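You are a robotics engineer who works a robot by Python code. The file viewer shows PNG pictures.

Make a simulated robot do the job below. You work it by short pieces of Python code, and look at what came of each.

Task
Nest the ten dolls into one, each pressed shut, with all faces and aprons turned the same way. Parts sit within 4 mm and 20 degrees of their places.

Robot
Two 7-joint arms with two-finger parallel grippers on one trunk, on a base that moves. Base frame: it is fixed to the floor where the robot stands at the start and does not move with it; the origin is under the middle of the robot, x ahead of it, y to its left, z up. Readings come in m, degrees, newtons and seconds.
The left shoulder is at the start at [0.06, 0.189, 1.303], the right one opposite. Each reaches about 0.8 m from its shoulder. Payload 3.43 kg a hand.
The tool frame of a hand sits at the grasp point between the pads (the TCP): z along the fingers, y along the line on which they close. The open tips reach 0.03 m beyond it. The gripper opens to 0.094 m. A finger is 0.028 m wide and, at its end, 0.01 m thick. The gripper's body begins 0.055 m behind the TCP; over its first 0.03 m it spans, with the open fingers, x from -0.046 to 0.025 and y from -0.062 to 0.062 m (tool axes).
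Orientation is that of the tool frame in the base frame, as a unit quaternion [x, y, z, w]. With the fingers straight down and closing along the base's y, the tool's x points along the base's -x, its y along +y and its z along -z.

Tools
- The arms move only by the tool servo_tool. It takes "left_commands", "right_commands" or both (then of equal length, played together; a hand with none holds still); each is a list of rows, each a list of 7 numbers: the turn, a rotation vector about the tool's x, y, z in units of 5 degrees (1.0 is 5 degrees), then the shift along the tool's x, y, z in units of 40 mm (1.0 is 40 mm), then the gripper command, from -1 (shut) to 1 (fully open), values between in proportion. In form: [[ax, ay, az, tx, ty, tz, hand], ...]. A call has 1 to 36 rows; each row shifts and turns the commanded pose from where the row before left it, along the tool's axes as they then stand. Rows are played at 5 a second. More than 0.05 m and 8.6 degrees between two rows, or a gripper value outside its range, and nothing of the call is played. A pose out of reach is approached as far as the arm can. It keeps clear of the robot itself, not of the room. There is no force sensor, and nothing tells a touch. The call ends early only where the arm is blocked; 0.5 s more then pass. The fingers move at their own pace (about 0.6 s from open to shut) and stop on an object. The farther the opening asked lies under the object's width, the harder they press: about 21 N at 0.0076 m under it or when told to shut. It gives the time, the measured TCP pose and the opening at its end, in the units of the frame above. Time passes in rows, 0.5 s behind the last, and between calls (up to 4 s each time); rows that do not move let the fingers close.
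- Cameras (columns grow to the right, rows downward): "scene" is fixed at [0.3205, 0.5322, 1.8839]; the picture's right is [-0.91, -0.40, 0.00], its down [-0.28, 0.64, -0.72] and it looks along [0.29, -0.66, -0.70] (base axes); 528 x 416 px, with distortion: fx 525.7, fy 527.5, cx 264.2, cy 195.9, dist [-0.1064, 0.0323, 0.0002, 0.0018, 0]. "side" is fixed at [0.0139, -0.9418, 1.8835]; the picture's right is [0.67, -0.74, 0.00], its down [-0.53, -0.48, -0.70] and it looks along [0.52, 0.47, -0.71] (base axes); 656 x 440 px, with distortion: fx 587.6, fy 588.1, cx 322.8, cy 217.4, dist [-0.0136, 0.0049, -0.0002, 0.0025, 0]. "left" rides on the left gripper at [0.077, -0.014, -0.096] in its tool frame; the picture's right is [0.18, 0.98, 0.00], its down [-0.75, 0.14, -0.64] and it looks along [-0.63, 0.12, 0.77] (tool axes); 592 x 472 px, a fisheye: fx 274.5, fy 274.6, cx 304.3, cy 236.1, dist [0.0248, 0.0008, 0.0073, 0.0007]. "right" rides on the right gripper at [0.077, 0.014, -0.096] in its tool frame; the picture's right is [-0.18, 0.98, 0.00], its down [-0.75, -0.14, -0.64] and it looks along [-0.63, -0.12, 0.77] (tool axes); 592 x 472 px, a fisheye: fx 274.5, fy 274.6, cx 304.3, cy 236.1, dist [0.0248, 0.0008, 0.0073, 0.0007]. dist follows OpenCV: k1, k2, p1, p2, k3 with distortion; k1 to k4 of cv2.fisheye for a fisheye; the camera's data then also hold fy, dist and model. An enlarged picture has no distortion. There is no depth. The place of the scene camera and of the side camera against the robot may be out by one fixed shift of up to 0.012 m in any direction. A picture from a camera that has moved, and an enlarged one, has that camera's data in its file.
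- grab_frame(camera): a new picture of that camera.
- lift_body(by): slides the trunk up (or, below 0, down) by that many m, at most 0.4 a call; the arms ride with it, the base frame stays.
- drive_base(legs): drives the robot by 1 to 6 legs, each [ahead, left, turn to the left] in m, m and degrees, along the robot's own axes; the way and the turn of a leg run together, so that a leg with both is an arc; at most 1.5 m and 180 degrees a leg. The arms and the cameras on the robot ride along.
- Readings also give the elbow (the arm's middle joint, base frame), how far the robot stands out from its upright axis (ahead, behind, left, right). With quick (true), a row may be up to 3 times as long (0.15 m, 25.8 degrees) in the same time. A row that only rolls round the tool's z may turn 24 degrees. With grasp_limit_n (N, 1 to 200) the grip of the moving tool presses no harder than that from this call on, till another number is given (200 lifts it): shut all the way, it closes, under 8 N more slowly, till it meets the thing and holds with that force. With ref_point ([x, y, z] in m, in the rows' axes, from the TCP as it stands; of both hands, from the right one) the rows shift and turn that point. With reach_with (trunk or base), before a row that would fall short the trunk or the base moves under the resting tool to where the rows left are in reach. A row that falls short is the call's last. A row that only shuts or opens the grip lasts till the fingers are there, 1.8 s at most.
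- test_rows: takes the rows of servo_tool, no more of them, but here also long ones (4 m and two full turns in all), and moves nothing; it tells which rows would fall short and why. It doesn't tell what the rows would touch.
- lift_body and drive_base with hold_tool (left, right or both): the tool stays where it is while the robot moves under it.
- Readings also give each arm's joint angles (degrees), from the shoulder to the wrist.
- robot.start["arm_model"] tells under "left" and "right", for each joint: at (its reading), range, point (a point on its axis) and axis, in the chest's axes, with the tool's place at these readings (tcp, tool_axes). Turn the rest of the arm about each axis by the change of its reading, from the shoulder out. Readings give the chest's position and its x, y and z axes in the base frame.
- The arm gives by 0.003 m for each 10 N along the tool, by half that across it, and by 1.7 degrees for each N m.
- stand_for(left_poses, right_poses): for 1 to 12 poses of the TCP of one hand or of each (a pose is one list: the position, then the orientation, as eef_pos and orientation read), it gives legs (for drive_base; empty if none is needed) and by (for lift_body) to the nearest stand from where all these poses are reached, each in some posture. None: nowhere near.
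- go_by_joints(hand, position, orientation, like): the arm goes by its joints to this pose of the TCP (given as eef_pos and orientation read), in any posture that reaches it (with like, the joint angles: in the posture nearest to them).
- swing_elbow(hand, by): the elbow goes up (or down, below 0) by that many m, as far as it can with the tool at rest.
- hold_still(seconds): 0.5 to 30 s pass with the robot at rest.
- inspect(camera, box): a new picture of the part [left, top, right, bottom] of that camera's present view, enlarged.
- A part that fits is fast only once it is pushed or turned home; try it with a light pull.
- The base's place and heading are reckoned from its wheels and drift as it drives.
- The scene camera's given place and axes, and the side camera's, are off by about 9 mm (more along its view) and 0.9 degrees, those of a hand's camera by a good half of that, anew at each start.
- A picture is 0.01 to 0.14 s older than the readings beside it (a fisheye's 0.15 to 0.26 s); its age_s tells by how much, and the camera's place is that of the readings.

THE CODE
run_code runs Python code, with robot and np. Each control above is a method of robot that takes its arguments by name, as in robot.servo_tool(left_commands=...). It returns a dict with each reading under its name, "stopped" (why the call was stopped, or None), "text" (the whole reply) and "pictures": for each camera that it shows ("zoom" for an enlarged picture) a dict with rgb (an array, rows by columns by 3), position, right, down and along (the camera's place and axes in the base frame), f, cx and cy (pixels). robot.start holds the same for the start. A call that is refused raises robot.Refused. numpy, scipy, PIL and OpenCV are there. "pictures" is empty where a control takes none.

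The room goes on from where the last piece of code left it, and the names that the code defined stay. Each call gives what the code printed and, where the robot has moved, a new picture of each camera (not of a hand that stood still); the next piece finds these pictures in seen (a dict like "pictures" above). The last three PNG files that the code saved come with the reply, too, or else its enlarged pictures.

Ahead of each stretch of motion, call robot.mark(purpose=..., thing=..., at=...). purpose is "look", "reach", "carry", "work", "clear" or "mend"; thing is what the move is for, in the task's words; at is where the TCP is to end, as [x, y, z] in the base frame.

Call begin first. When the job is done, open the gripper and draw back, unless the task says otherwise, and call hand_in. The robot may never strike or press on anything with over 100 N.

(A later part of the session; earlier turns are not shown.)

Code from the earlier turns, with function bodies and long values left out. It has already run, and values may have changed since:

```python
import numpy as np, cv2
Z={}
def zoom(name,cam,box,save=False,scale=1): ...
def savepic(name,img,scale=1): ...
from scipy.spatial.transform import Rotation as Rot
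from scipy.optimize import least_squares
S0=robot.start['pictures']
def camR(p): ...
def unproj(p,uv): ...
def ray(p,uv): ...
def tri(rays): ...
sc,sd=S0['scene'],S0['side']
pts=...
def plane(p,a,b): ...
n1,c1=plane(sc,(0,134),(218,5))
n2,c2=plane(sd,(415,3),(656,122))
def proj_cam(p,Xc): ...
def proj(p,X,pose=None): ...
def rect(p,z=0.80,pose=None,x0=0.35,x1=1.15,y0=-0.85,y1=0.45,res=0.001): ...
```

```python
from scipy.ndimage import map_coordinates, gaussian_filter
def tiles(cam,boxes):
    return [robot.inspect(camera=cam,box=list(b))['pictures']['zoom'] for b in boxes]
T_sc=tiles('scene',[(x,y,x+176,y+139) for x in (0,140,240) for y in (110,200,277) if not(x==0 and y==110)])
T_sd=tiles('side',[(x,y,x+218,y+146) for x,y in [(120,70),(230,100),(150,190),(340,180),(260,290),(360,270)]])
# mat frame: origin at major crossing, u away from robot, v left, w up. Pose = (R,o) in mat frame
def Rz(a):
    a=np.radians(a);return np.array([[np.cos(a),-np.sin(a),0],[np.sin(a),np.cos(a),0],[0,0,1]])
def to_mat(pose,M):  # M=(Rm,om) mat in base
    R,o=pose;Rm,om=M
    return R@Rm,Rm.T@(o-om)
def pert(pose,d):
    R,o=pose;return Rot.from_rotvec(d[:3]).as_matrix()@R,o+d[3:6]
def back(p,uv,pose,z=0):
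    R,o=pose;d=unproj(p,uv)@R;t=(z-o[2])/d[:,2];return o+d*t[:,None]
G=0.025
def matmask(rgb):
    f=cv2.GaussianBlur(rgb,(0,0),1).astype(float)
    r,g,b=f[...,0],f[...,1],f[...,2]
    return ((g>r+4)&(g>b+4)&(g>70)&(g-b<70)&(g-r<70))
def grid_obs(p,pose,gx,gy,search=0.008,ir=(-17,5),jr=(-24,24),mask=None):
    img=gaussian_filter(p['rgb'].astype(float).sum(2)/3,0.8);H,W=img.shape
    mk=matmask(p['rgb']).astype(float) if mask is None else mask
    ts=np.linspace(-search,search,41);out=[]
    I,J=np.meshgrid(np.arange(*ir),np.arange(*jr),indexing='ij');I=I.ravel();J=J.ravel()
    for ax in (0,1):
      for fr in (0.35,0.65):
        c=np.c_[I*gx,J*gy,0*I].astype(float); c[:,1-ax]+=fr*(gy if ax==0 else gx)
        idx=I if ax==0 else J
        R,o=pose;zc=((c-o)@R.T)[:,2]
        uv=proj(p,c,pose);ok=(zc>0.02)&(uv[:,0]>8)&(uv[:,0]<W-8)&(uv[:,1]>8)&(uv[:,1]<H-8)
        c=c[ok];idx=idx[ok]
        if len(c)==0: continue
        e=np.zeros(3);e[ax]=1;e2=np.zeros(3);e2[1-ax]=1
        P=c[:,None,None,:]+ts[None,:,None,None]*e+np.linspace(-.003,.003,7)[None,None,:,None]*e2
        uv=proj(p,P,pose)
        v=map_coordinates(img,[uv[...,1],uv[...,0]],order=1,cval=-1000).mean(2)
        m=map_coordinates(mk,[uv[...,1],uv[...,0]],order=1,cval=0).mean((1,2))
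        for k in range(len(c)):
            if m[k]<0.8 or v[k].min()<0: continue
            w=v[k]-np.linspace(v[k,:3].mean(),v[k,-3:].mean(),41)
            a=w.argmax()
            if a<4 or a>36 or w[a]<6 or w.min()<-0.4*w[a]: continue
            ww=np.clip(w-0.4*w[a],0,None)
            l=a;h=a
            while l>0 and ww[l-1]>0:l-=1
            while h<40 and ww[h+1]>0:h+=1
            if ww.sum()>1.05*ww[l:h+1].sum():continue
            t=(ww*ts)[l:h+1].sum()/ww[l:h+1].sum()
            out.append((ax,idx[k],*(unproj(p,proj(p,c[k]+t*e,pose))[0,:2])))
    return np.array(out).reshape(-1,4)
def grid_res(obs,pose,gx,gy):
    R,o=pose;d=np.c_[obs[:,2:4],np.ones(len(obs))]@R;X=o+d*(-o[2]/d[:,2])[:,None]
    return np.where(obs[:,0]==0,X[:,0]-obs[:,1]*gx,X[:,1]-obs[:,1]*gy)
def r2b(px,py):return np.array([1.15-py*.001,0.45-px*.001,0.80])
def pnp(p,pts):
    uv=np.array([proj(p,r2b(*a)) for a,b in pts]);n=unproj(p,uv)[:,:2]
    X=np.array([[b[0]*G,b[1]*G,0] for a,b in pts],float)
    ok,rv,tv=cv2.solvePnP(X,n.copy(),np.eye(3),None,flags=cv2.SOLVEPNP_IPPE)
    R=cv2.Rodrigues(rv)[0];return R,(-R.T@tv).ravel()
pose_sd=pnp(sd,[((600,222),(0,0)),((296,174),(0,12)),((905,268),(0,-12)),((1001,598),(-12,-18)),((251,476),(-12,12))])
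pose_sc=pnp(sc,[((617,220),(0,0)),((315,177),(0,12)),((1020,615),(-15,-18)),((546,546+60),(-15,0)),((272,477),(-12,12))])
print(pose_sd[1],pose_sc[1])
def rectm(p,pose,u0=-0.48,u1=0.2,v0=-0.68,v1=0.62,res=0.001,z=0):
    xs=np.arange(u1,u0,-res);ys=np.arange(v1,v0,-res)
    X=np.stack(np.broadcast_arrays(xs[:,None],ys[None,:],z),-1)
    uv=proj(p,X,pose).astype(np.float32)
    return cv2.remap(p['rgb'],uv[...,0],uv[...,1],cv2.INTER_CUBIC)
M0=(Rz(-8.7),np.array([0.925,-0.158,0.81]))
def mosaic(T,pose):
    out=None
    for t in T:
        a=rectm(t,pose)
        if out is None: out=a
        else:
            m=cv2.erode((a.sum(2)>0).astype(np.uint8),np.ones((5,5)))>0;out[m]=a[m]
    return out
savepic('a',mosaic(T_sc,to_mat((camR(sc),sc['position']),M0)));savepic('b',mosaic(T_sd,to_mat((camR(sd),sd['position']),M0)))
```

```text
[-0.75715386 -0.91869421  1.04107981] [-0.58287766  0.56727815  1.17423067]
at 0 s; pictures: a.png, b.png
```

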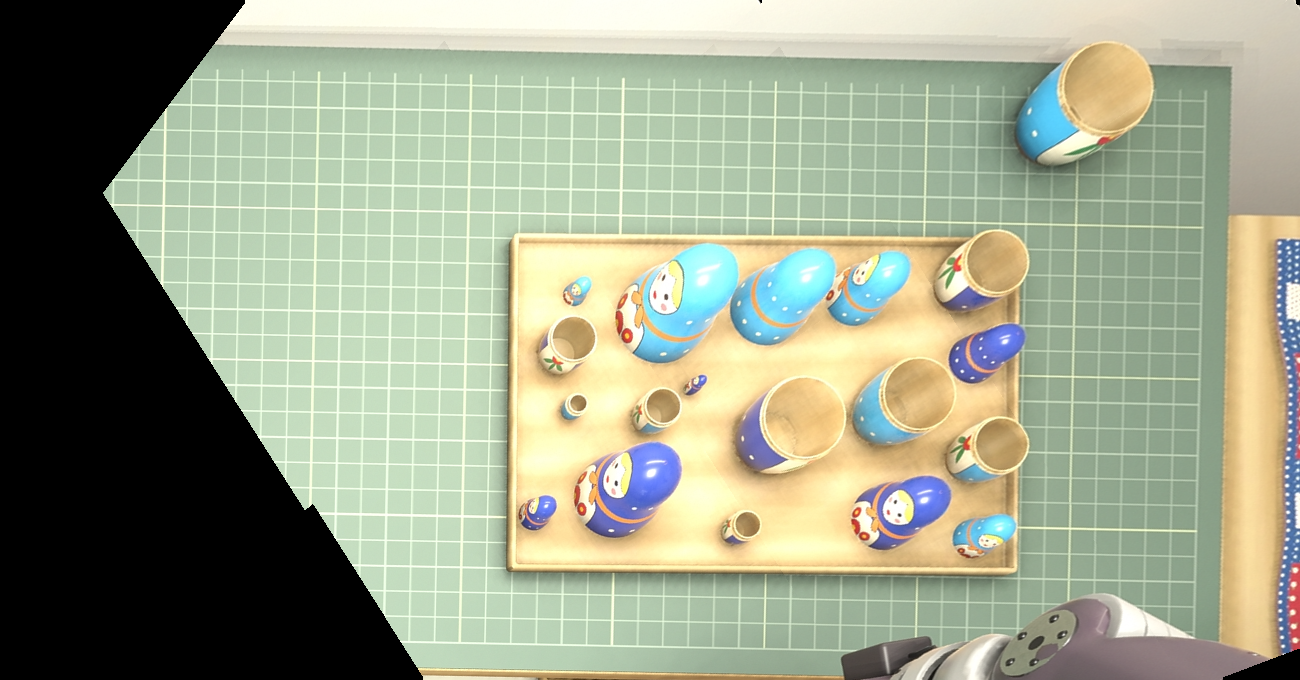

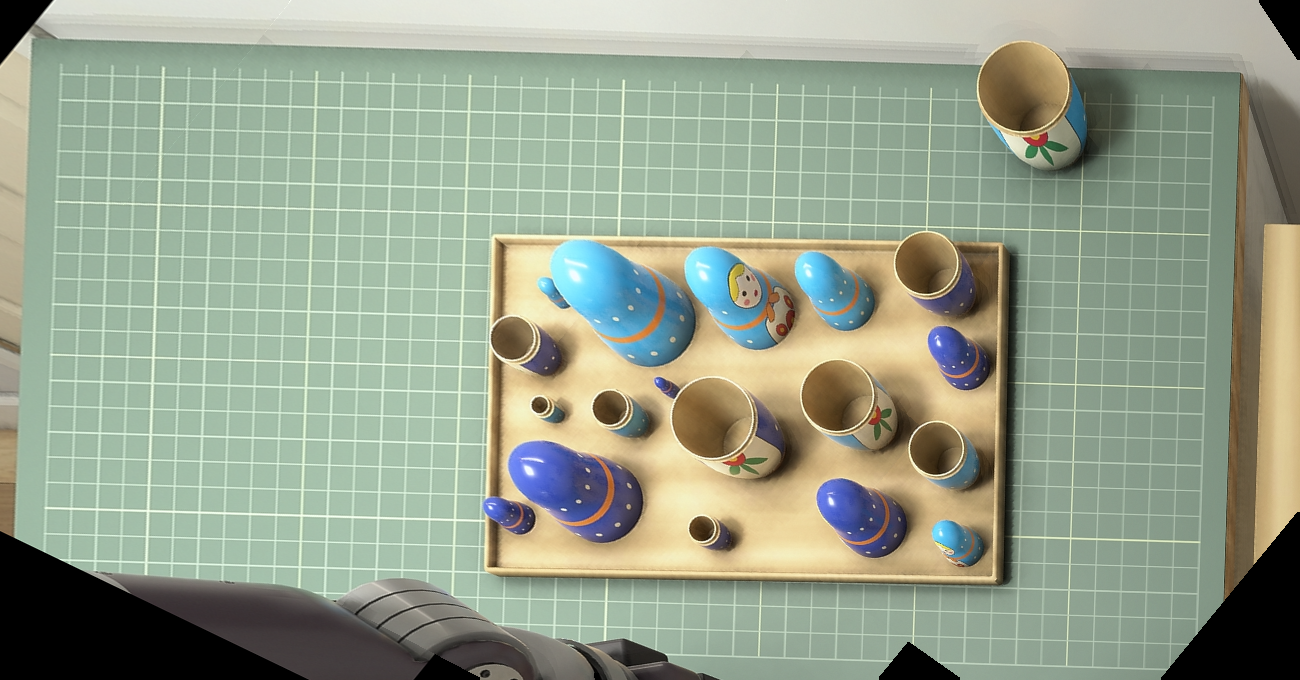

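```python
G=0.0254
def pnp2(p,pose0,pts):
    X0=np.array([[0.2-a[1]*.001,0.62-a[0]*.001,0] for a,b in pts]);n=(X0-pose0[1])@pose0[0].T;n=n[:,:2]/n[:,2:]
    X=np.array([[b[0]*G,b[1]*G,0] for a,b in pts],float)
    def f(d):
        R,o=pert(pose0,d);c=(X-o)@R.T;return (c[:,:2]/c[:,2:]-n).ravel()
    return pert(pose0,least_squares(f,np.zeros(6)).x)
pose_sc=pnp2(sc,to_mat((camR(sc),sc['position']),M0),[((621,214),(0,0)),((316,208),(0,12)),((1077,225),(0,-18)),((1071,528),(-12,-18)),((461,519),(-12,6))])
pose_sd=pnp2(sd,to_mat((camR(sd),sd['position']),M0),[((620,218),(0,0)),((312,209),(0,12)),((1080,232),(0,-18)),((1070,538),(-12,-18)),((146,511),(-12,18))])
def refine(T,pose,its=3,search=0.007,free=False,verbose=True):
    gx=gy=G
    for it in range(its):
        obs=np.vstack([grid_obs(t,pose,gx,gy,search,ir=(-17,6),jr=(-23,23)) for t in T])
        f=lambda d:grid_res(obs,pert(pose,d),G*(1+(d[6] if free else 0)),G)*1000
        s=least_squares(f,np.zeros(7),loss='soft_l1',f_scale=0.15,x_scale=0.001);pose=pert(pose,s.x)
        r=f(s.x*np.array([0,0,0,0,0,0,1]))
    if verbose: print(len(obs),'mad',np.median(abs(r)).round(3),'p90',np.percentile(abs(r),90).round(3),pose[1].round(4),s.x[6])
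    return pose,obs,r
pose_sc,o1,r1=refine(T_sc,pose_sc);pose_sd,o2,r2=refine(T_sd,pose_sd)
refine(T_sc,pose_sc,free=True);refine(T_sd,pose_sd,free=True)
def mat_in_base(p,pose):
    Rb=camR(p);ob=np.array(p['position']);Rm=Rb.T@pose[0];return Rm,ob-Rm@pose[1]
for p,q in ((sc,pose_sc),(sd,pose_sd)):
    Rm,om=mat_in_base(p,q);print(Rot.from_matrix(Rm).as_rotvec(degrees=True).round(2),om.round(4))
print('baseline',np.linalg.norm(pose_sc[1]-pose_sd[1]),np.linalg.norm(sc['position']-sd['position']))
for ax in (0,1):
    for o,r in((o1,r1),(o2,r2)):
        print(ax,[(int(i),round(np.median(r[(o[:,0]==ax)&(o[:,1]==i)]),2)) for i in np.unique(o[o[:,0]==ax,1])])
```

```text
3648 mad 0.2 p90 0.456 [-0.7009  0.5786  1.0759] 0.0
4160 mad 0.202 p90 0.428 [-0.7356 -0.9278  1.0592] 0.0
3631 mad 0.141 p90 0.308 [-0.6952  0.5812  1.0738] -0.004030886622595345
4154 mad 0.151 p90 0.278 [-0.7307 -0.9295  1.0565] -0.0038599016958984567
[ 0.04  0.02 -9.88] [ 0.9115 -0.1573  0.8074]
[ -0.02   0.29 -10.39] [ 0.8994 -0.1617  0.82  ]
baseline 1.5068949195743346 1.5055496404967854
0 [(-17, np.float64(0.26)), (-16, np.float64(0.4)), (-15, np.float64(0.27)), (-14, np.float64(0.01)), (-13, np.float64(0.13)), (-12, np.float64(0.25)), (-11, np.float64(0.27)), (-10, np.float64(0.05)), (-9, np.float64(-0.38)), (-8, np.float64(-0.18)), (-7, np.float64(-0.0)), (-6, np.float64(0.19)), (-5, np.float64(0.07)), (-4, np.float64(-0.34)), (-3, np.float64(-0.17)), (-2, np.float64(-0.29)), (-1, np.float64(0.2)), (0, np.float64(0.07)), (1, np.float64(-0.35)), (2, np.float64(-0.16)), (3, np.float64(-0.25)), (4, np.float64(-0.01)), (5, np.float64(0.19))]
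0 [(-17, np.float64(0.22)), (-16, np.float64(0.41)), (-15, np.float64(0.27)), (-14, np.float64(0.15)), (-13, np.float64(0.29)), (-12, np.float64(0.4)), (-11, np.float64(0.51)), (-10, np.float64(0.32)), (-9, np.float64(-0.13)), (-8, np.float64(0.01)), (-7, np.float64(0.15)), (-6, np.float64(0.31)), (-5, np.float64(0.16)), (-4, np.float64(-0.26)), (-3, np.float64(-0.11)), (-2, np.float64(-0.22)), (-1, np.float64(0.21)), (0, np.float64(0.11)), (1, np.float64(-0.34)), (2, np.float64(-0.18)), (3, np.float64(-0.3)), (4, np.float64(-0.11)), (5, np.float64(0.08))]
1 [(-23, np.float64(0.09)), (-22, np.float64(0.17)), (-21, np.float64(0.07)), (-20, np.float64(-0.08)), (-19, np.float64(-0.2)), (-18, np.float64(0.23)), (-17, np.float64(0.14)), (-16, np.float64(-0.46)), (-15, np.float64(-0.32)), (-14, np.float64(-0.21)), (-13, np.float64(-0.05)), (-12, np.float64(-0.18)), (-11, np.float64(-0.26)), (-10, np.float64(-0.46)), (-9, np.float64(-0.24)), (-8, np.float64(-0.04)), (-7, np.float64(-0.46)), (-6, np.float64(-0.49)), (-5, np.float64(-0.34)), (-4, np.float64(-0.08)), (-3, np.float64(-0.27)), (-2, np.float64(-0.29)), (-1, np.float64(-0.45)), (0, np.float64(-0.16)), (1, np.float64(-0.09)), (2, np.float64(-0.43)), (3, np.float64(-0.28)), (4, np.float64(-0.32)), (5, np.float64(0.14)), (6, np.float64(0.04)), (7, np.float64(-0.08)), (8, np.float64(-0.04)), (9, np.float64(0.12)), (10, np.float64(0.32)), (11, np.float64(-0.03)), (12, np.float64(0.25)), (13, np.float64(0.14)), (14, np.float64(0.66)), (15, np.float64(0.79)), (16, np.float64(0.37)), (17, np.float64(0.63)), (18, np.float64(0.81)), (19, np.float64(1.19)), (20, np.float64(0.79))]
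1 [(-23, np.float64(-0.39)), (-22, np.float64(-0.24)), (-21, np.float64(-0.15)), (-20, np.float64(-0.38)), (-19, np.float64(-0.35)), (-18, np.float64(0.15)), (-17, np.float64(0.13)), (-16, np.float64(-0.29)), (-15, np.float64(-0.15)), (-14, np.float64(-0.02)), (-13, np.float64(0.18)), (-12, np.float64(0.11)), (-11, np.float64(0.08)), (-10, np.float64(-0.11)), (-9, np.float64(0.15)), (-8, np.float64(0.4)), (-7, np.float64(0.0)), (-6, np.float64(0.11)), (-5, np.float64(0.27)), (-4, np.float64(0.53)), (-3, np.float64(0.3)), (-2, np.float64(0.24)), (-1, np.float64(0.05)), (0, np.float64(0.34)), (1, np.float64(0.38)), (2, np.float64(0.02)), (3, np.float64(0.14)), (4, np.float64(0.07)), (5, np.float64(0.52)), (6, np.float64(0.32)), (7, np.float64(0.14)), (8, np.float64(0.06)), (9, np.float64(0.17)), (10, np.float64(0.31)), (11, np.float64(-0.17)), (12, np.float64(0.04)), (13, np.float64(-0.15)), (14, np.float64(0.3)), (15, np.float64(0.2)), (16, np.float64(-0.24)), (17, np.float64(-0.18)), (18, np.float64(-0.18)), (19, np.float64(0.02)), (20, np.float64(-0.47)), (21, np.float64(-0.3)), (22, np.float64(-0.51))]
at 0 s; pictures: none, as the robot has not moved
```

```python
def corr(n,c):
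    r2=(n**2).sum(-1,keepdims=True)
    return n*(1+c[0]+c[1]*r2)*np.array([1,1+c[2]])
def joint(useint):
    def unpack(x):
        return pert(pose_sc,x[:6]),pert(pose_sd,x[6:12]),x[12:15]*useint,x[15:18]*useint,x[18],x[19:42],x[42:88]
    def res1(obs,pose,c,sx,du,dv):
        o=obs.copy();o[:,2:]=corr(o[:,2:],c)
        r=grid_res(o,pose,G*(1+sx),G)
        i=o[:,1].astype(int)
        return (r-np.where(o[:,0]==0,du[np.clip(i+17,0,22)],dv[i+23]))*1000
    def f(x):
        a,b,c1,c2,sx,du,dv=unpack(x)
        return np.r_[res1(o1,a,c1,sx,du,dv),res1(o2,b,c2,sx,du,dv),du*1000*0.5,dv*1000*0.5,x[12:18]*10]
    s=least_squares(f,np.zeros(88),loss='soft_l1',f_scale=0.1,x_scale=0.001)
    r=s.fun[:len(o1)+len(o2)]
    print('mad',np.median(abs(r[:len(o1)])),np.median(abs(r[len(o1):])),np.percentile(abs(r),90),s.x[12:19].round(5))
    u=unpack(s.x);print(u[0][1],u[1][1],np.linalg.norm(u[0][1]-u[1][1]));return u
u0=joint(0);u1=joint(np.array([1,0,0]));u2=joint(np.array([1,1,1]))
print((u2[5]*1000).round(2),(u2[6]*1000).round(2))
```

```text
mad 0.05592075587817838 0.026288328907438378 0.11251641775819013 [ 0.      -0.       0.      -0.       0.       0.      -0.00394]
[-0.69518549  0.58113649  1.0738425 ] [-0.73058295 -0.92956093  1.05640574] 1.511212666802348
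mad 0.055904028992193794 0.026268090630996117 0.11258981270880965 [-1.00e-05  0.00e+00  0.00e+00  1.00e-05 -0.00e+00 -0.00e+00 -3.94e-03]
[-0.69518968  0.58114092  1.07384894] [-0.73057722 -0.92955221  1.05639668] 1.5112083227016098
mad 0.05646602959129468 0.026082906085986443 0.11239288024852416 [-0.01328  0.00032 -0.01466 -0.00088 -0.00028 -0.00086 -0.00405]
[-0.71183388  0.60620733  1.0721657 ] [-0.73155836 -0.93109084  1.05633924] 1.5375061536095613
[ 0.    0.18  0.05 -0.35 -0.15  0.03  0.2   0.08 -0.3  -0.11  0.07  0.25
  0.14 -0.24 -0.07 -0.18  0.29  0.19 -0.22 -0.05 -0.17  0.03  0.22] [ 0.03  0.12  0.12 -0.11 -0.14  0.29  0.21 -0.25 -0.06  0.04  0.21  0.07
 -0.01 -0.24 -0.01  0.18 -0.25 -0.15 -0.    0.25  0.03 -0.02 -0.22  0.06
  0.1  -0.26 -0.15 -0.19  0.23  0.12 -0.05 -0.08  0.03  0.18 -0.25 -0.02
 -0.19  0.27  0.24 -0.18 -0.04  0.03  0.32 -0.12  0.08 -0.08]
at 0 s; pictures: none, as the robot has not moved
```

```python
pose_sc,pose_sd,_,_,SX,DU,DV=u0
zoom('L_base','left',[130,0,480,230]);zoom('R_base','right',[180,0,560,220]);zoom('sd_base','side',[0,250,330,440]);zoom('sc_base','scene',[260,240,528,416])
savepic('a',Z['L_base']['rgb'],1.6);savepic('b',Z['R_base']['rgb'],1.6);savepic('c',Z['sd_base']['rgb'],1.6)
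for n in ('L_base','R_base','sd_base'):print({a:(b if a!='rgb' else b.shape) for a,b in Z[n].items()})
```

```text
{'position': array([ 0.2741, -0.0441,  1.2323]), 'right': array([-0.1843,  0.9828,  0.0016]), 'down': array([0.7551, 0.1405, 0.6403]), 'along': array([ 0.6291,  0.1192, -0.7681]), 'f': 297.0, 'cx': 294.1, 'cy': 499.1, 'age_s': 0.19, 'rgb': (592, 592, 3)}
{'position': array([ 0.2027, -0.3743,  1.1933]), 'right': array([0.1843, 0.9828, 0.0011]), 'down': array([ 0.7538, -0.142 ,  0.6416]), 'along': array([ 0.6307, -0.1175, -0.7671]), 'f': 212.2, 'cx': 136.7, 'cy': 455.0, 'age_s': 0.192, 'rgb': (592, 592, 3)}
{'position': array([ 0.0139, -0.9418,  1.8835]), 'right': array([ 0.668 , -0.7442,  0.    ]), 'down': array([-0.5307, -0.4764, -0.701 ]), 'along': array([ 0.5216,  0.4682, -0.7132]), 'f': 1156.4, 'cx': 641.7, 'cy': -2.5, 'age_s': 0.048, 'rgb': (444, 656, 3)}
at 0 s; pictures: a.png, b.png, c.png
```

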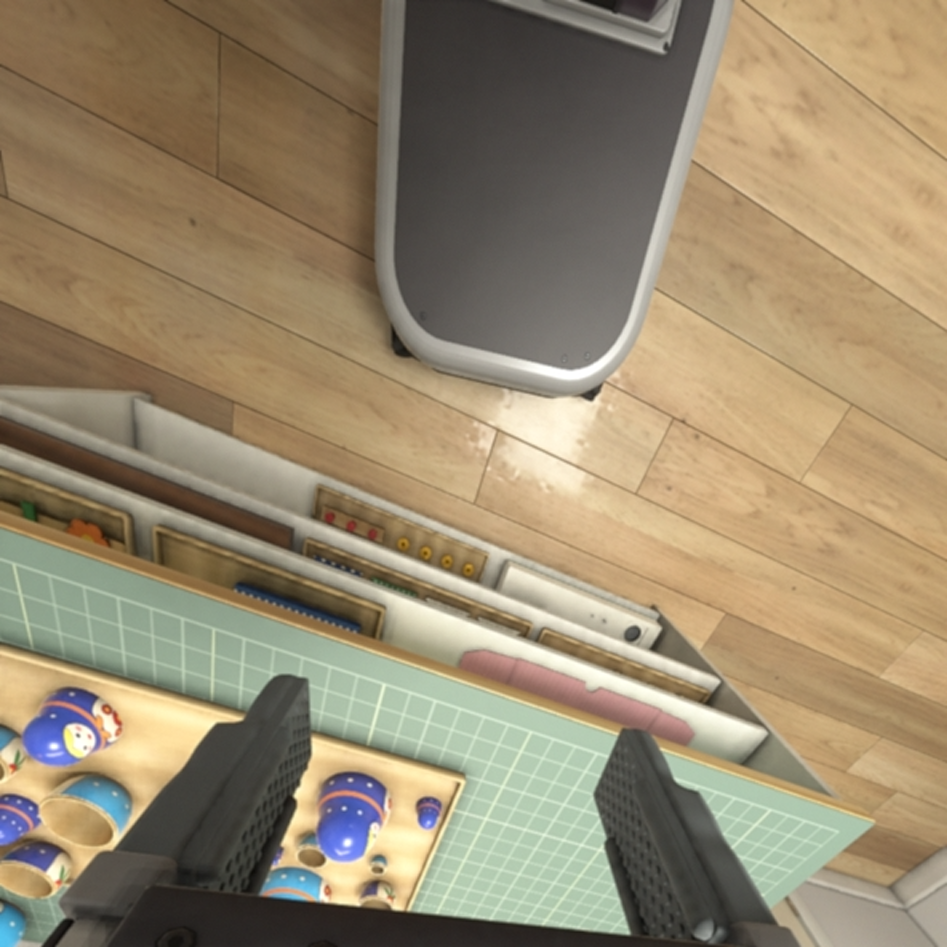

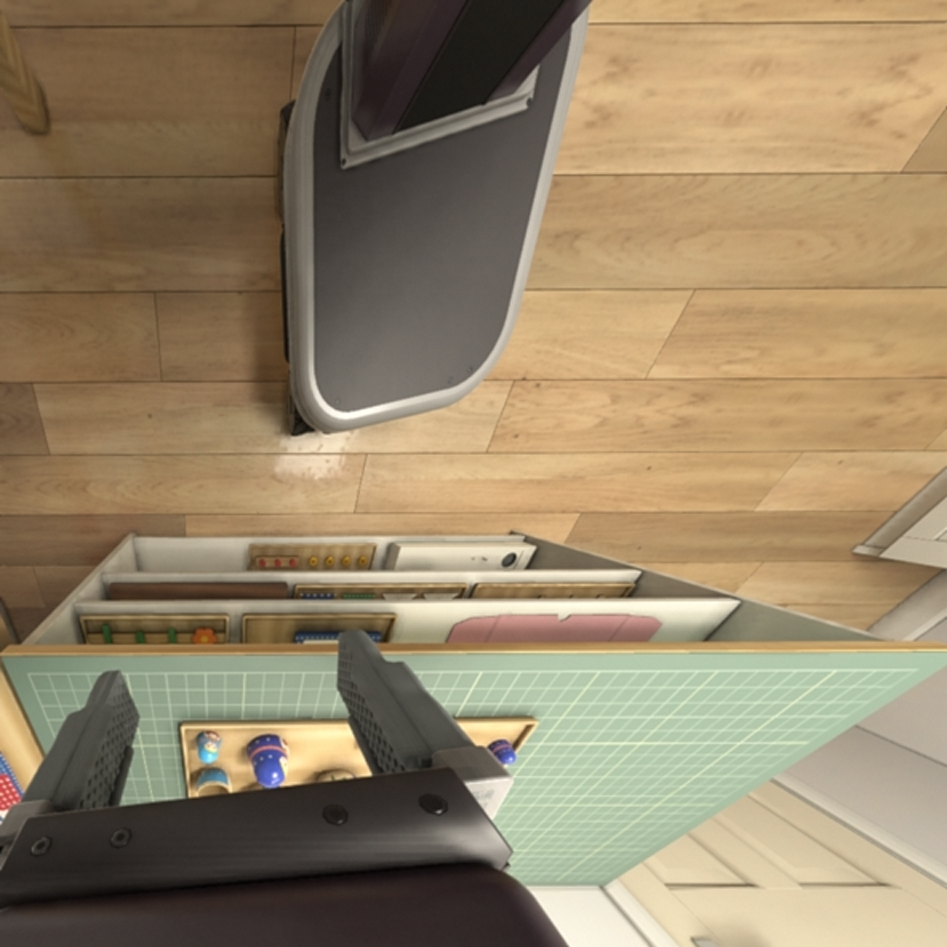

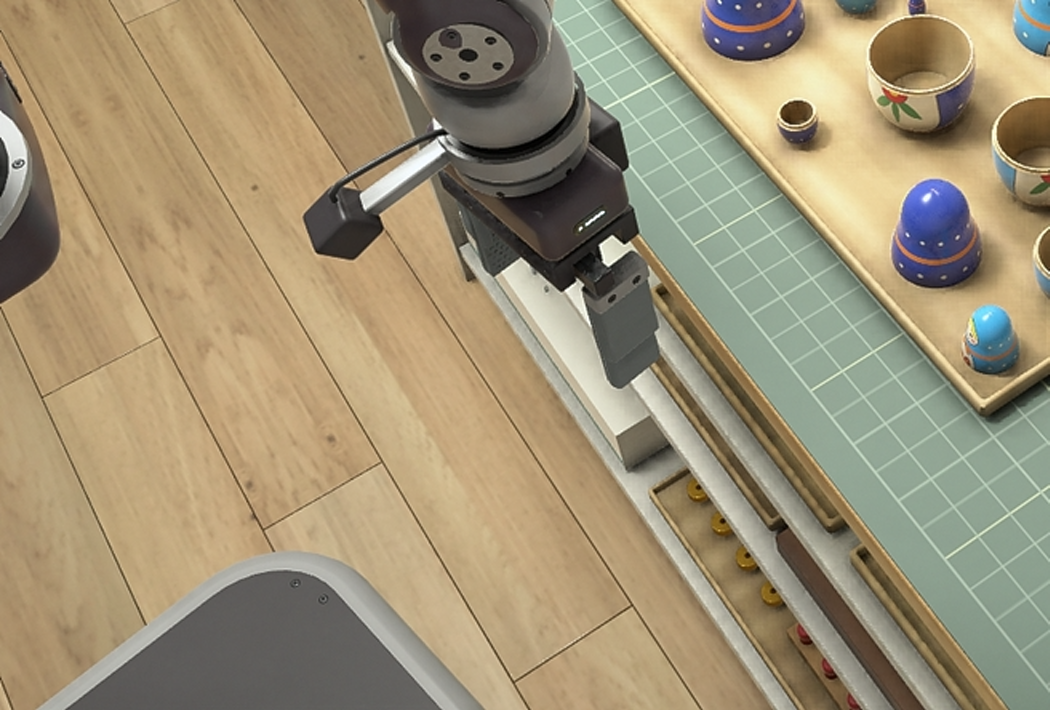

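```python
L,Rr,Sd=Z['L_base'],Z['R_base'],Z['sd_base']
k=1/1.6
def T2(*a): 
    x,e=tri([ray(p,np.array(uv)*k) for p,uv in a]);return x.round(3),np.round(e,3)
print('screw FL1',T2((L,(587,355)),(Rr,(471,368)),(Sd,(296,583))))
print('screw FR',T2((L,(422,315)),(Rr,(338,400))))
print('cab foot right',T2((L,(150,398)),(Rr,(133,533))))
print('cab foot left',T2((L,(655,605)),(Rr,(513,532)),(Sd,(467,280))))
print('low shelf right',T2((L,(135,400)),(Rr,(135,537))))
print('low shelf left',T2((L,(662,625)),(Rr,(527,541))))
print('mid shelf left',T2((L,(720,680)),(Rr,(638,571))))
print('top shelf left',T2((L,(766,733)),(Rr,(738,600))))
def onz(p,uv,z):
    o,d=ray(p,np.array(uv)*k);return (o+d*(z-o[2])/d[2]).round(3)
for uv in [(376,250),(385,100),(395,330),(440,368),(500,388),(570,395),(620,365),(660,275),(730,20)]:print(uv,onz(L,uv,0.27))
for uv in [(395,355),(598,398)]:print(uv,onz(L,uv,0.05))
print('table front edge',onz(Rr,(5,648),0.81),onz(Rr,(900,640),0.81),onz(L,(875,820),0.81))
print('side table leg',onz(Rr,(38,130),0.0))
Rm,om=mat_in_base(sc,pose_sc);Rm2,om2=mat_in_base(sd,pose_sd)
```

```text
screw FL1 (array([0.18 , 0.125, 0.245]), array([0.008, 0.002, 0.01 ]))
screw FR (array([ 0.186, -0.129,  0.256]), array([0.005, 0.005]))
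cab foot right (array([ 0.377, -0.685, -0.039]), array([0.011, 0.011]))
cab foot left (array([ 0.574,  0.493, -0.014]), array([0.003, 0.006, 0.009]))
low shelf right (array([ 0.374, -0.654,  0.077]), array([0.012, 0.012]))
low shelf left (array([0.606, 0.515, 0.026]), array([0.004, 0.004]))
mid shelf left (array([0.584, 0.497, 0.397]), array([0., 0.]))
top shelf left (array([0.582, 0.492, 0.587]), array([0.001, 0.001]))
(376, 250) [ 0.143 -0.196  0.27 ]
(385, 100) [ 0.022 -0.193  0.27 ]
(395, 330) [ 0.215 -0.165  0.27 ]
(440, 368) [ 0.243 -0.095  0.27 ]
(500, 388) [ 0.249 -0.001  0.27 ]
(570, 395) [0.237 0.107 0.27 ]
(620, 365) [0.19 0.17 0.27]
(660, 275) [0.094 0.189 0.27 ]
(730, 20) [-0.101  0.181  0.27 ]
(395, 355) [ 0.234 -0.19   0.05 ]
(598, 398) [0.223 0.195 0.05 ]
table front edge [ 0.343 -0.667  0.81 ] [0.534 0.404 0.81 ] [0.564 0.507 0.81 ]
side table leg [-0.297 -0.62   0.   ]
at 0 s; pictures: none, as the robot has not moved
```

```python
POSE={'scene':pose_sc,'side':pose_sd};FULL={'scene':sc,'side':sd}
def rayM(cam,uv,p=None):
    R,o=POSE[cam];d=(unproj(p or FULL[cam],uv)@R)[0];return o,d/np.linalg.norm(d)
rough={'B0':((231,146),(473,245)),'B1':((267,247),(289,237)),'B2':((282,217),(328,261)),'B3':((257,185),(394,257)),'B4':((311,207),(338,299)),'B5':((191,294),(268,181)),'B6':((233,280),(268,212)),'B7':((291,279),(250,255)),'B8':((213,304),(254,197)),'S9':((234,269),(288,220)),
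'T0':((205,262),(303,197)),'T1':((253,307),(236,219)),'T2':((226,234),(333,220)),'T3':((314,239),(294,293)),'T4':((240,214),(359,239)),'T5':((281,198),(374,284)),'T6':((336,223),(311,326)),'T7':((240,339),(213,208)),'T8':((176,284),(291,181))}
RP={}
for k_,(a,b) in rough.items():
    x,e=tri([rayM('scene',a),rayM('side',b)]);RP[k_]=x;print(k_,x.round(4),np.round(e,4))
def zoomat(cam,X,mag=6):
    p=FULL[cam];H,W=p['rgb'].shape[:2];uv=proj(p,X,POSE[cam]);w,h=W/mag,H/mag
    x0=int(np.clip(round(uv[0]-w/2),0,W-w-1));y0=int(np.clip(round(uv[1]-h/2),0,H-h-1))
    return robot.inspect(camera=cam,box=[x0,y0,x0+int(round(w)),y0+int(round(h))])['pictures']['zoom']
IM={k_:{c:zoomat(c,RP[k_]) for c in POSE} for k_ in RP}
def crop(p,pose,X,half,out=400):
    uv=proj(p,X,pose);dist=((X-pose[1])@pose[0].T)[2];hp=half*p['f']/dist;s=out/(2*hp)
    A=np.array([[s,0,(out-1)/2-s*uv[0]],[0,s,(out-1)/2-s*uv[1]]])
    q=dict(p);q['rgb']=cv2.warpAffine(p['rgb'],A,(out,out),flags=cv2.INTER_CUBIC);q['f']=p['f']*s;q['cx']=p['cx']*s+A[0,2];q['cy']=p['cy']*s+A[1,2]
    return q
def sheet(ims,n):
    while len(ims)%n: ims=ims+[np.zeros_like(ims[0])]
    return np.vstack([np.hstack(ims[i:i+n]) for i in range(0,len(ims),n)])
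savepic('a',sheet([crop(IM[k_][c],POSE[c],RP[k_]-[0,0,h*.2],h,500)['rgb'] for c in POSE for k_,h in (('B1',.06),('B6',.028),('B8',.017))],3))
savepic('b',sheet([crop(IM[k_][c],POSE[c],RP[k_],h,500)['rgb'] for c in POSE for k_,h in (('T1',.07),('T8',.02),('S9',.016))],3))
```

```text
B0 [ 0.0921 -0.4252  0.057 ] [0.0002 0.0002]
B1 [-0.2252 -0.1473  0.0564] [0.001 0.001]
B2 [-0.1987 -0.2591  0.0545] [0.0002 0.0002]
B3 [-0.0669 -0.3345  0.0446] [0.0002 0.0002]
B4 [-0.2394 -0.347   0.041 ] [0.0005 0.0005]
B5 [-0.1453  0.0628  0.0373] [0. 0.]
B6 [-0.205  -0.0286  0.0337] [0.0022 0.0022]
B7 [-0.3163 -0.1157  0.0266] [0.0002 0.0002]
B8 [-0.1993  0.0482  0.0222] [0.0002 0.0002]
S9 [-0.1759 -0.0686  0.0169] [0.0006 0.0006]
T0 [-0.1074 -0.0372  0.0312] [0.0018 0.0018]
T1 [-0.2825  0.0038  0.0267] [0.0022 0.0022]
T2 [-0.0945 -0.1452  0.0279] [0.0007 0.0007]
T3 [-0.2973 -0.2646  0.0223] [0.0002 0.0002]
T4 [-0.081  -0.2292  0.0236] [0.0001 0.0001]
T5 [-0.1392 -0.3508  0.0185] [0.0003 0.0003]
T6 [-0.3169 -0.3534  0.0168] [0.0005 0.0005]
T7 [-0.3022  0.0849  0.0137] [0.0019 0.0019]
T8 [-0.0829  0.0485  0.0135] [0.0002 0.0002]
at 0 s; pictures: a.png, b.png
```

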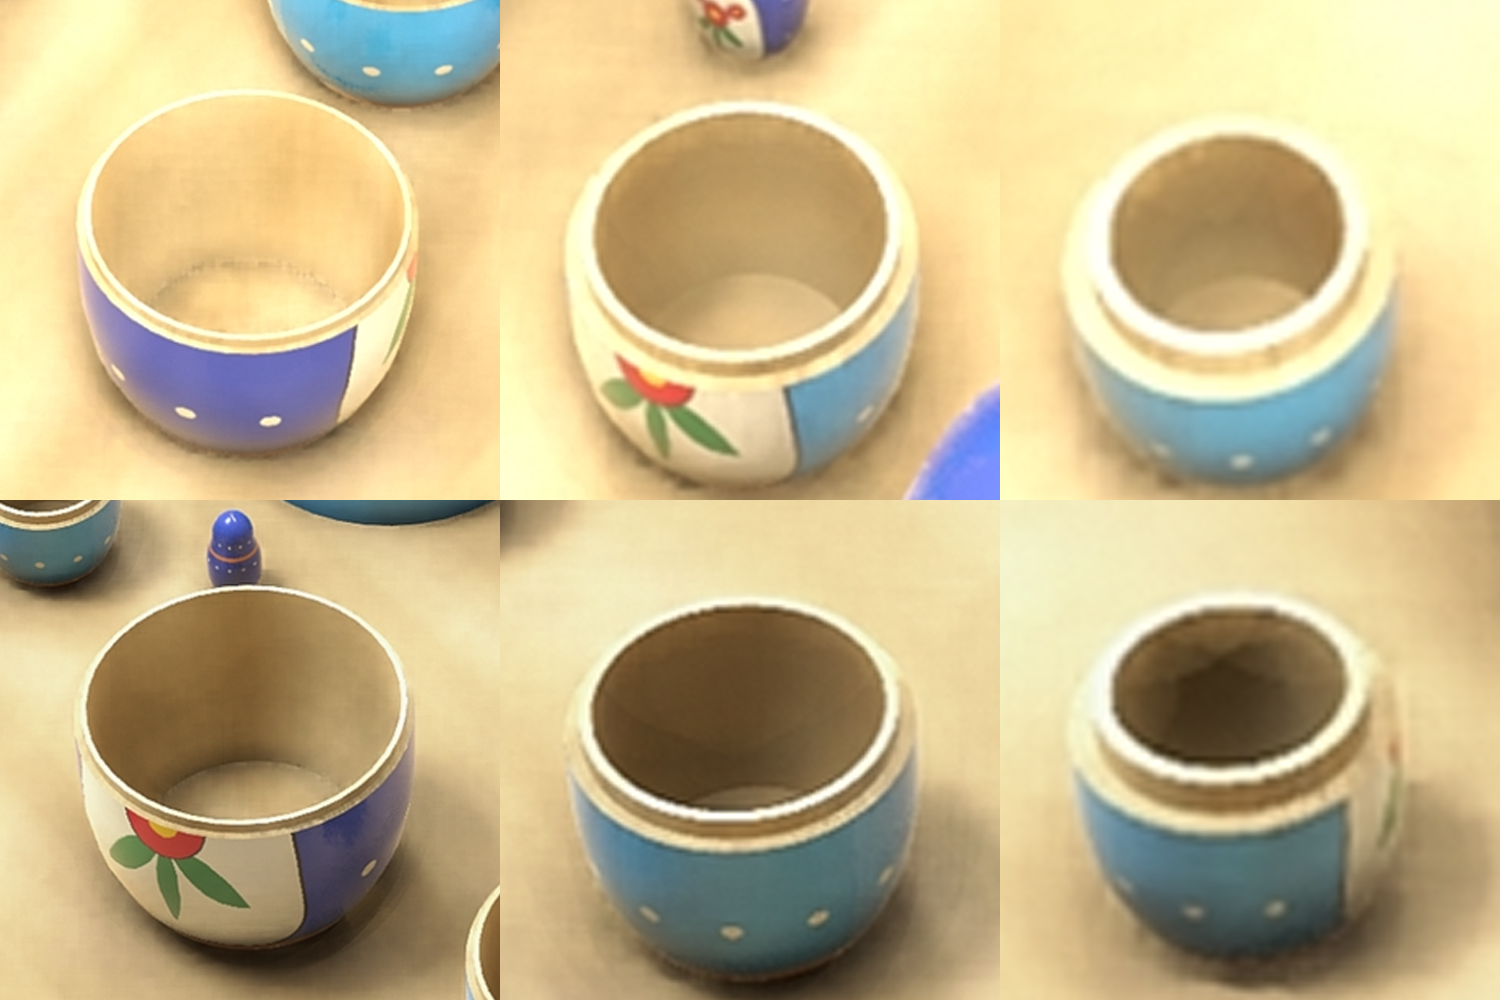

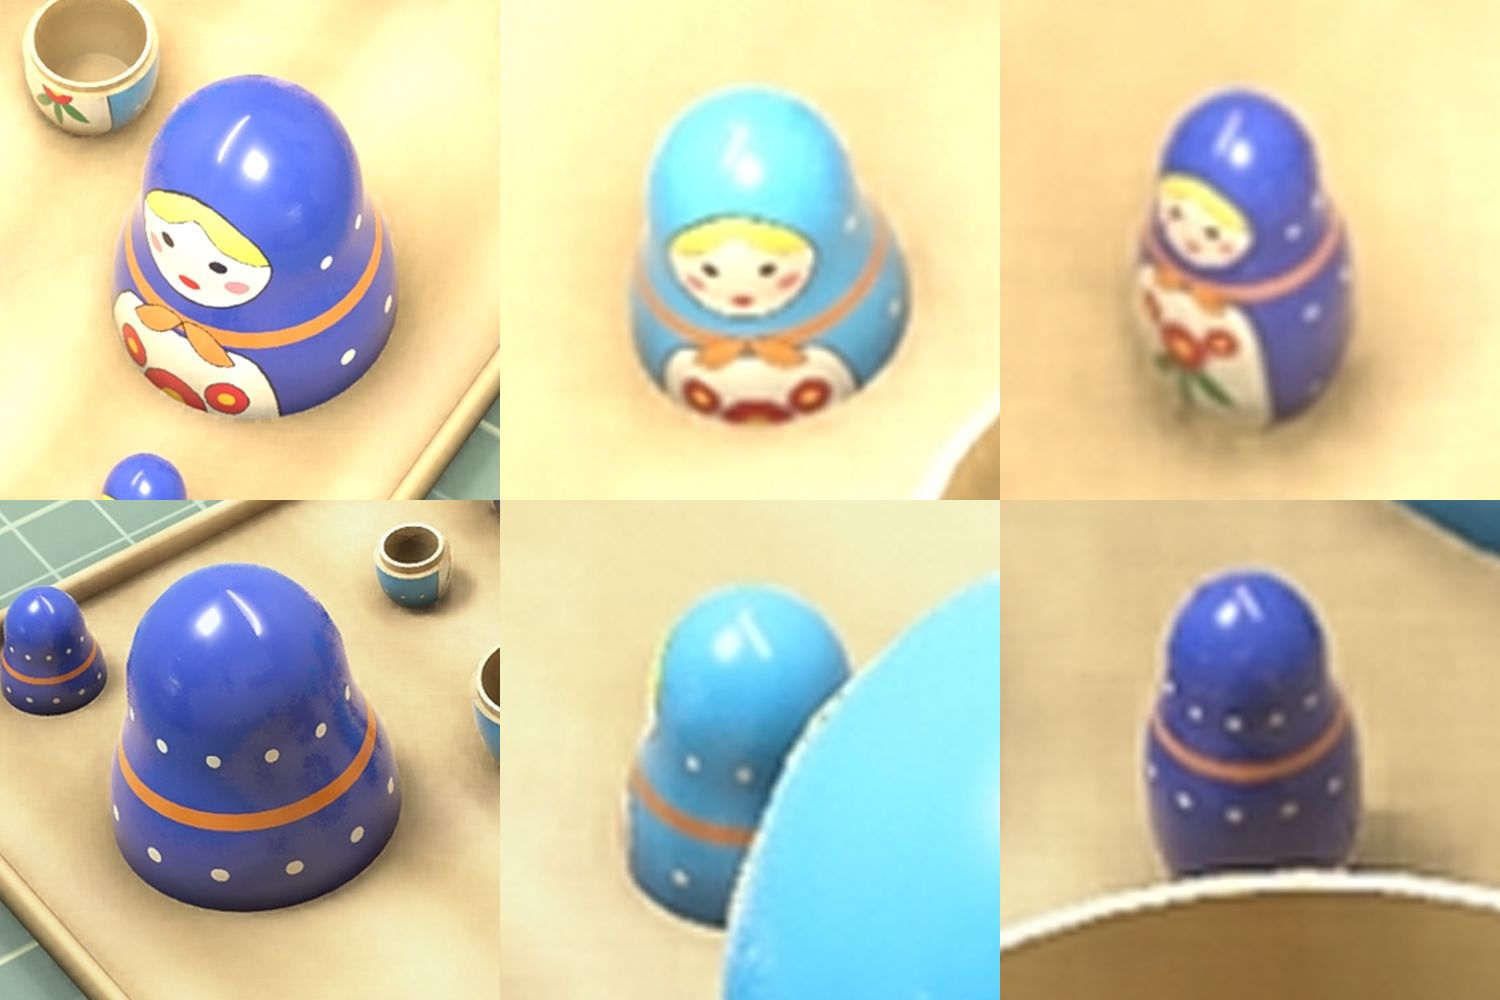

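```python
def sample(img,uv): 
    if img.ndim==2: return map_coordinates(img,[uv[...,1],uv[...,0]],order=1,mode='nearest')
    return np.stack([map_coordinates(img[...,c],[uv[...,1],uv[...,0]],order=1,mode='nearest') for c in range(img.shape[2])],-1)
def circ(c,r,a): return np.stack([c[0]+r*np.cos(a),c[1]+r*np.sin(a),c[2]+0*a+0*r],-1)
from scipy.optimize import minimize
def fit_rim(views,c0,r0,rng=0.003,fixz=False,fixr=False,verbose=False):
    # views: list of (pic,pose); edge = inner edge of lip: dark inside -> bright lip
    a=np.linspace(0,2*np.pi,90,endpoint=False);x=np.r_[c0,r0]
    ims=[gaussian_filter(p['rgb'].astype(float)[...,1:].mean(2),0.6) for p,_ in views]
    for it,rg in enumerate((rng,rng,0.0015,0.001,0.0008)):
        ts=np.arange(-rg,rg+1e-9,0.00005);obs=[]
        for (p,pose),im in zip(views,ims):
            P=circ(x[:3],x[3]+ts[None,:],a[:,None]);uv=proj(p,P,pose);v=sample(im,uv)
            g=np.gradient(gaussian_filter(v,(0,1.5)),axis=1);j=g.argmax(1);w=g.max(1)
            H,W=im.shape;q=uv[np.arange(len(a)),j]
            ok=(j>0)&(j<len(ts)-1)&(w>0.4*np.median(w))&(q[:,0]>0)&(q[:,0]<W-1)&(q[:,1]>0)&(q[:,1]<H-1)
            obs.append(q[ok])
        def f(y):
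            y=y.copy()
            if fixz:y[2]=c0[2]
            if fixr:y[3]=r0
            return np.concatenate([np.linalg.norm(back(p,o,pose,y[2])[:,:2]-y[:2],axis=1)-y[3] for (p,pose),o in zip(views,obs)])*1000
        s=least_squares(f,x,loss='cauchy',f_scale=0.5 if it<2 else 0.15,x_scale=0.001);x=s.x
    return x,np.median(abs(s.fun)),len(s.fun)
r0s=[.044,.038,.033,.028,.024,.020,.016,.012,.008]
BOT={}
for i in range(9):
    k_='B%d'%i
    x,e,n=fit_rim([(IM[k_][c],POSE[c]) for c in POSE],RP[k_],r0s[i],0.005 if i<7 else 0.003);BOT[i]=x;print(k_,(x*1000).round(2),round(e,3),n)
def drawpts(q,pose,P,col=(255,0,0),closed=True):
    uv=proj(q,P,pose);cv2.polylines(q['rgb'],[np.round(uv*16).astype(np.int32)],closed,col,1,cv2.LINE_AA,4)
ims=[]
A=np.linspace(0,2*np.pi,100)
for i in range(9):
    for c in POSE:
        q=crop(IM['B%d'%i][c],POSE[c],BOT[i][:3]-[0,0,BOT[i][3]*.4],BOT[i][3]*1.5+.004,260);drawpts(q,POSE[c],circ(BOT[i][:3],BOT[i][3],A));ims.append(q['rgb'])
savepic('a',sheet(ims,6))
```

```text
B0 [  91.84 -426.02   60.     41.67] 0.099 151
B1 [-225.36 -145.91   59.82   37.43] 0.091 179
B2 [-198.31 -258.32   54.65   33.25] 0.097 180
B3 [ -68.32 -334.58   49.34   29.05] 0.054 177
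B4 [-240.24 -346.88   44.18   24.83] 0.099 180
B5 [-144.13   63.85   38.82   20.58] 0.052 180
B6 [-205.05  -27.04   33.5    16.4 ] 0.051 180
B7 [-316.32 -114.73   28.29   12.22] 0.05 180
B8 [-199.31   50.26   23.11    7.98] 0.05 180
at 0 s; pictures: a.png
```

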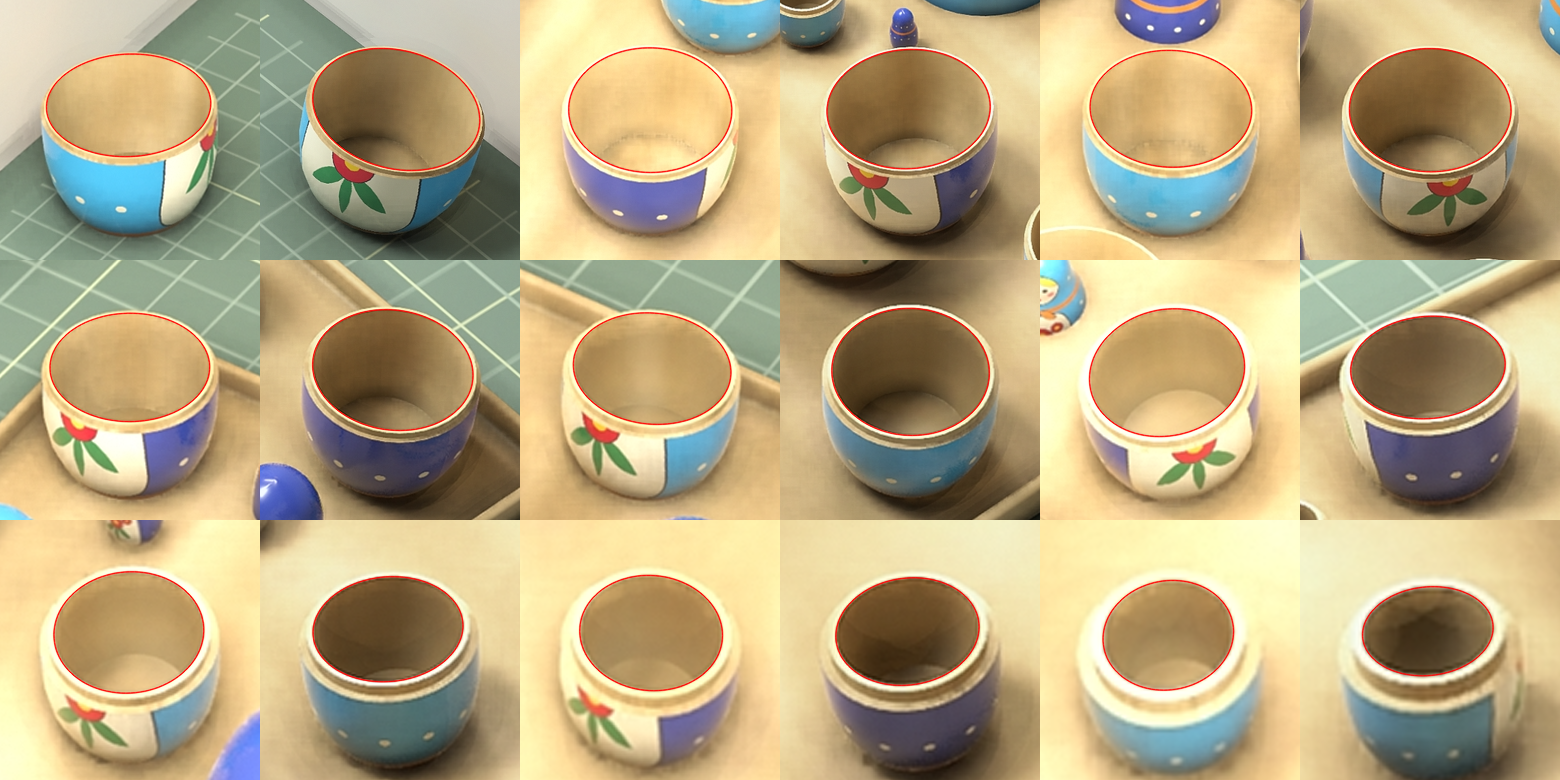

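```python
from scipy.interpolate import PchipInterpolator, CubicSpline
TRAY=0.0051
def blueness(rgb):
    f=rgb.astype(float);return gaussian_filter((f[...,2]-f[...,0])/(f.sum(2)/3+30),0.5)
# signed distance of a ray to a surface of revolution (min over height of horizontal dist - r(h)), scaled to be ~normal distance
def ray_sd(p,pose,uv,c,prof,Rax=None):
    R,o=pose;d=unproj(p,uv)@R;o=o-c
    if Rax is not None: d=d@Rax;o=o@Rax
    h,r=prof
    t=(h[None,:]-o[2])/d[:,2:3]
    dd=np.hypot(o[0]+t*d[:,0:1],o[1]+t*d[:,1:2])-r[None,:]
    j=dd.argmin(1);return dd[np.arange(len(j)),j],j
def silhouette(p,pose,c,prof,n=120,Rax=None):
    h,r=prof;a=np.linspace(0,2*np.pi,120,endpoint=False)
    P=np.stack([r[:,None]*np.cos(a),r[:,None]*np.sin(a),h[:,None]+0*a],-1)
    if Rax is not None:P=P@Rax.T
    uv=proj(p,P+c,pose);mn=uv.reshape(-1,2).min(0)-5;s=1200/(uv.reshape(-1,2).max(0)+5-mn).max()
    m=np.zeros((1210,1210),np.uint8)
    for u in uv: cv2.fillPoly(m,[np.round((u-mn)*s*16).astype(np.int32)],255,cv2.LINE_8,4)
    cs=max(cv2.findContours(m,cv2.RETR_EXTERNAL,cv2.CHAIN_APPROX_NONE)[0],key=len)[:,0].astype(float)
    from scipy.ndimage import gaussian_filter1d
    cs=gaussian_filter1d(cs,8,axis=0,mode='wrap');tn=np.roll(cs,-1,0)-np.roll(cs,1,0);nr=np.c_[-tn[:,1],tn[:,0]];nr/=np.linalg.norm(nr,axis=1)[:,None]
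    if ((cs-cs.mean(0))*nr).sum()<0:nr=-nr
    j=np.linspace(0,len(cs),n,endpoint=False).astype(int);return cs[j]/s+mn,nr[j]
def edge_pts(p,pose,c,prof,rng,Rax=None,n=120,minc=0.3):
    b=p.setdefault('_b',None)
    if b is None: b=p['_b']=blueness(p['rgb'])
    uv,nr=silhouette(p,pose,c,prof,n,Rax);sc_=p['f']/((c-pose[1])@pose[0].T)[2]
    ts=np.arange(-rng*sc_-2,rng*sc_+2,0.2);Q=uv[:,None]+ts[None,:,None]*nr[:,None];v=sample(b,Q)
    g=-np.gradient(gaussian_filter(v,(0,2)),axis=1);out=[];H,W=b.shape
    for i in range(len(uv)):
        j=g[i].argmax()
        if j<3 or j>len(ts)-4:continue
        vi=v[i,max(j-12,0)];vo=v[i,min(j+12,len(ts)-1)]
        q=Q[i,j]
        if vi>0.15 and vo<0.05 and vi-vo>minc and 2<q[0]<W-3 and 2<q[1]<H-3: out.append(q)
    return np.array(out).reshape(-1,2)
KH=np.array([0,.1,.2,.3,.4,.5,.6,.7,.8,.9,.96])
kr=np.array([1,.98,.94,.87,.78,.73,.73,.70,.61,.45,.29]);kH=2.0
def topprof(R,kr,kH,n=160):
    s=1-(1-np.linspace(0,1,n))**1.5
    r2=CubicSpline(np.r_[KH,1],np.r_[kr,0]**2)(s)
    return s*kH*R,np.sqrt(np.clip(r2,0,None))*R
Rk=np.array([0.0446-0.00421*i for i in range(10)])
TOP={i:np.r_[RP['T%d'%i][:2],TRAY] for i in range(9)}
for it,rng in enumerate((0.008,0.005,0.003,0.0015,0.001)):
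    E={(i,c):edge_pts(IM['T%d'%i][c],POSE[c],TOP[i],topprof(Rk[i],kr,kH),min(rng,Rk[i]*.35)) for i in range(9) for c in POSE}
    def f(x):
        out=[]
        for (i,c),e in E.items():
            out.append(ray_sd(IM['T%d'%i][c],POSE[c],e,np.r_[x[2*i:2*i+2],TRAY],topprof(x[18]-x[19]*i,np.r_[1,x[21:]*1000],x[20]*1000))[0]*1000)
        return np.r_[np.concatenate(out),np.diff(np.r_[1,x[21:-2]*1000],3)*(20 if it<2 else 5)]
    x0=np.r_[np.array([TOP[i][:2] for i in range(9)]).ravel(),Rk[0],Rk[0]-Rk[1],kH/1000,kr[1:]/1000]
    s=least_squares(f,x0,loss='cauchy',f_scale=max(rng*150,0.15),x_scale=np.r_[[1e-3]*20,[2e-5]*11],max_nfev=25);x=s.x
    TOP={i:np.r_[x[2*i:2*i+2],TRAY] for i in range(9)};Rk=x[18]-x[19]*np.arange(10);kH=x[20]*1000;kr=np.r_[1,x[21:]*1000]
    print(np.median(abs(s.fun)).round(3),len(s.fun),(Rk[[0,8]]*1000).round(2),round(kH,3),kr.round(3))
ims=[]
for i in range(9):
    print(i,(TOP[i]*1000).round(2))
    for c in POSE:
        q=crop(IM['T%d'%i][c],POSE[c],TOP[i]+[0,0,Rk[i]*.6],Rk[i]*1.5+.002,260);uv,_=silhouette(q,POSE[c],TOP[i],topprof(Rk[i],kr,kH))
        cv2.polylines(q['rgb'],[np.round(uv*16).astype(np.int32)],True,(255,0,0),1,cv2.LINE_AA,4);ims.append(q['rgb'])
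savepic('a',sheet(ims,6))
```

```text
0.283 1466 [44.17 11.02] 2.144 [1.    0.859 0.805 0.836 0.81  0.766 0.747 0.716 0.633 0.464 0.269]
0.224 1425 [44.45 11.14] 2.184 [1.    0.771 0.714 0.83  0.795 0.76  0.741 0.701 0.602 0.388 0.039]
0.198 1369 [44.53 11.18] 2.179 [1.    0.748 0.68  0.822 0.807 0.759 0.741 0.7   0.601 0.387 0.034]
0.173 1312 [44.56 11.2 ] 2.19 [1.    0.476 0.408 0.797 0.808 0.761 0.741 0.698 0.595 0.375 0.008]
0.16 1290 [44.56 11.21] 2.207 [ 1.     0.434  0.366  0.796  0.807  0.76   0.74   0.695  0.586  0.36
 -0.009]
0 [-104.55  -38.78    5.1 ]
1 [-283.33    3.13    5.1 ]
2 [ -92.96 -144.27    5.1 ]
3 [-298.44 -265.73    5.1 ]
4 [ -80.16 -230.92    5.1 ]
5 [-139.25 -351.26    5.1 ]
6 [-317.8  -354.84    5.1 ]
7 [-302.44   83.47    5.1 ]
8 [-82.87  47.57   5.1 ]
at 0 s; pictures: a.png
```

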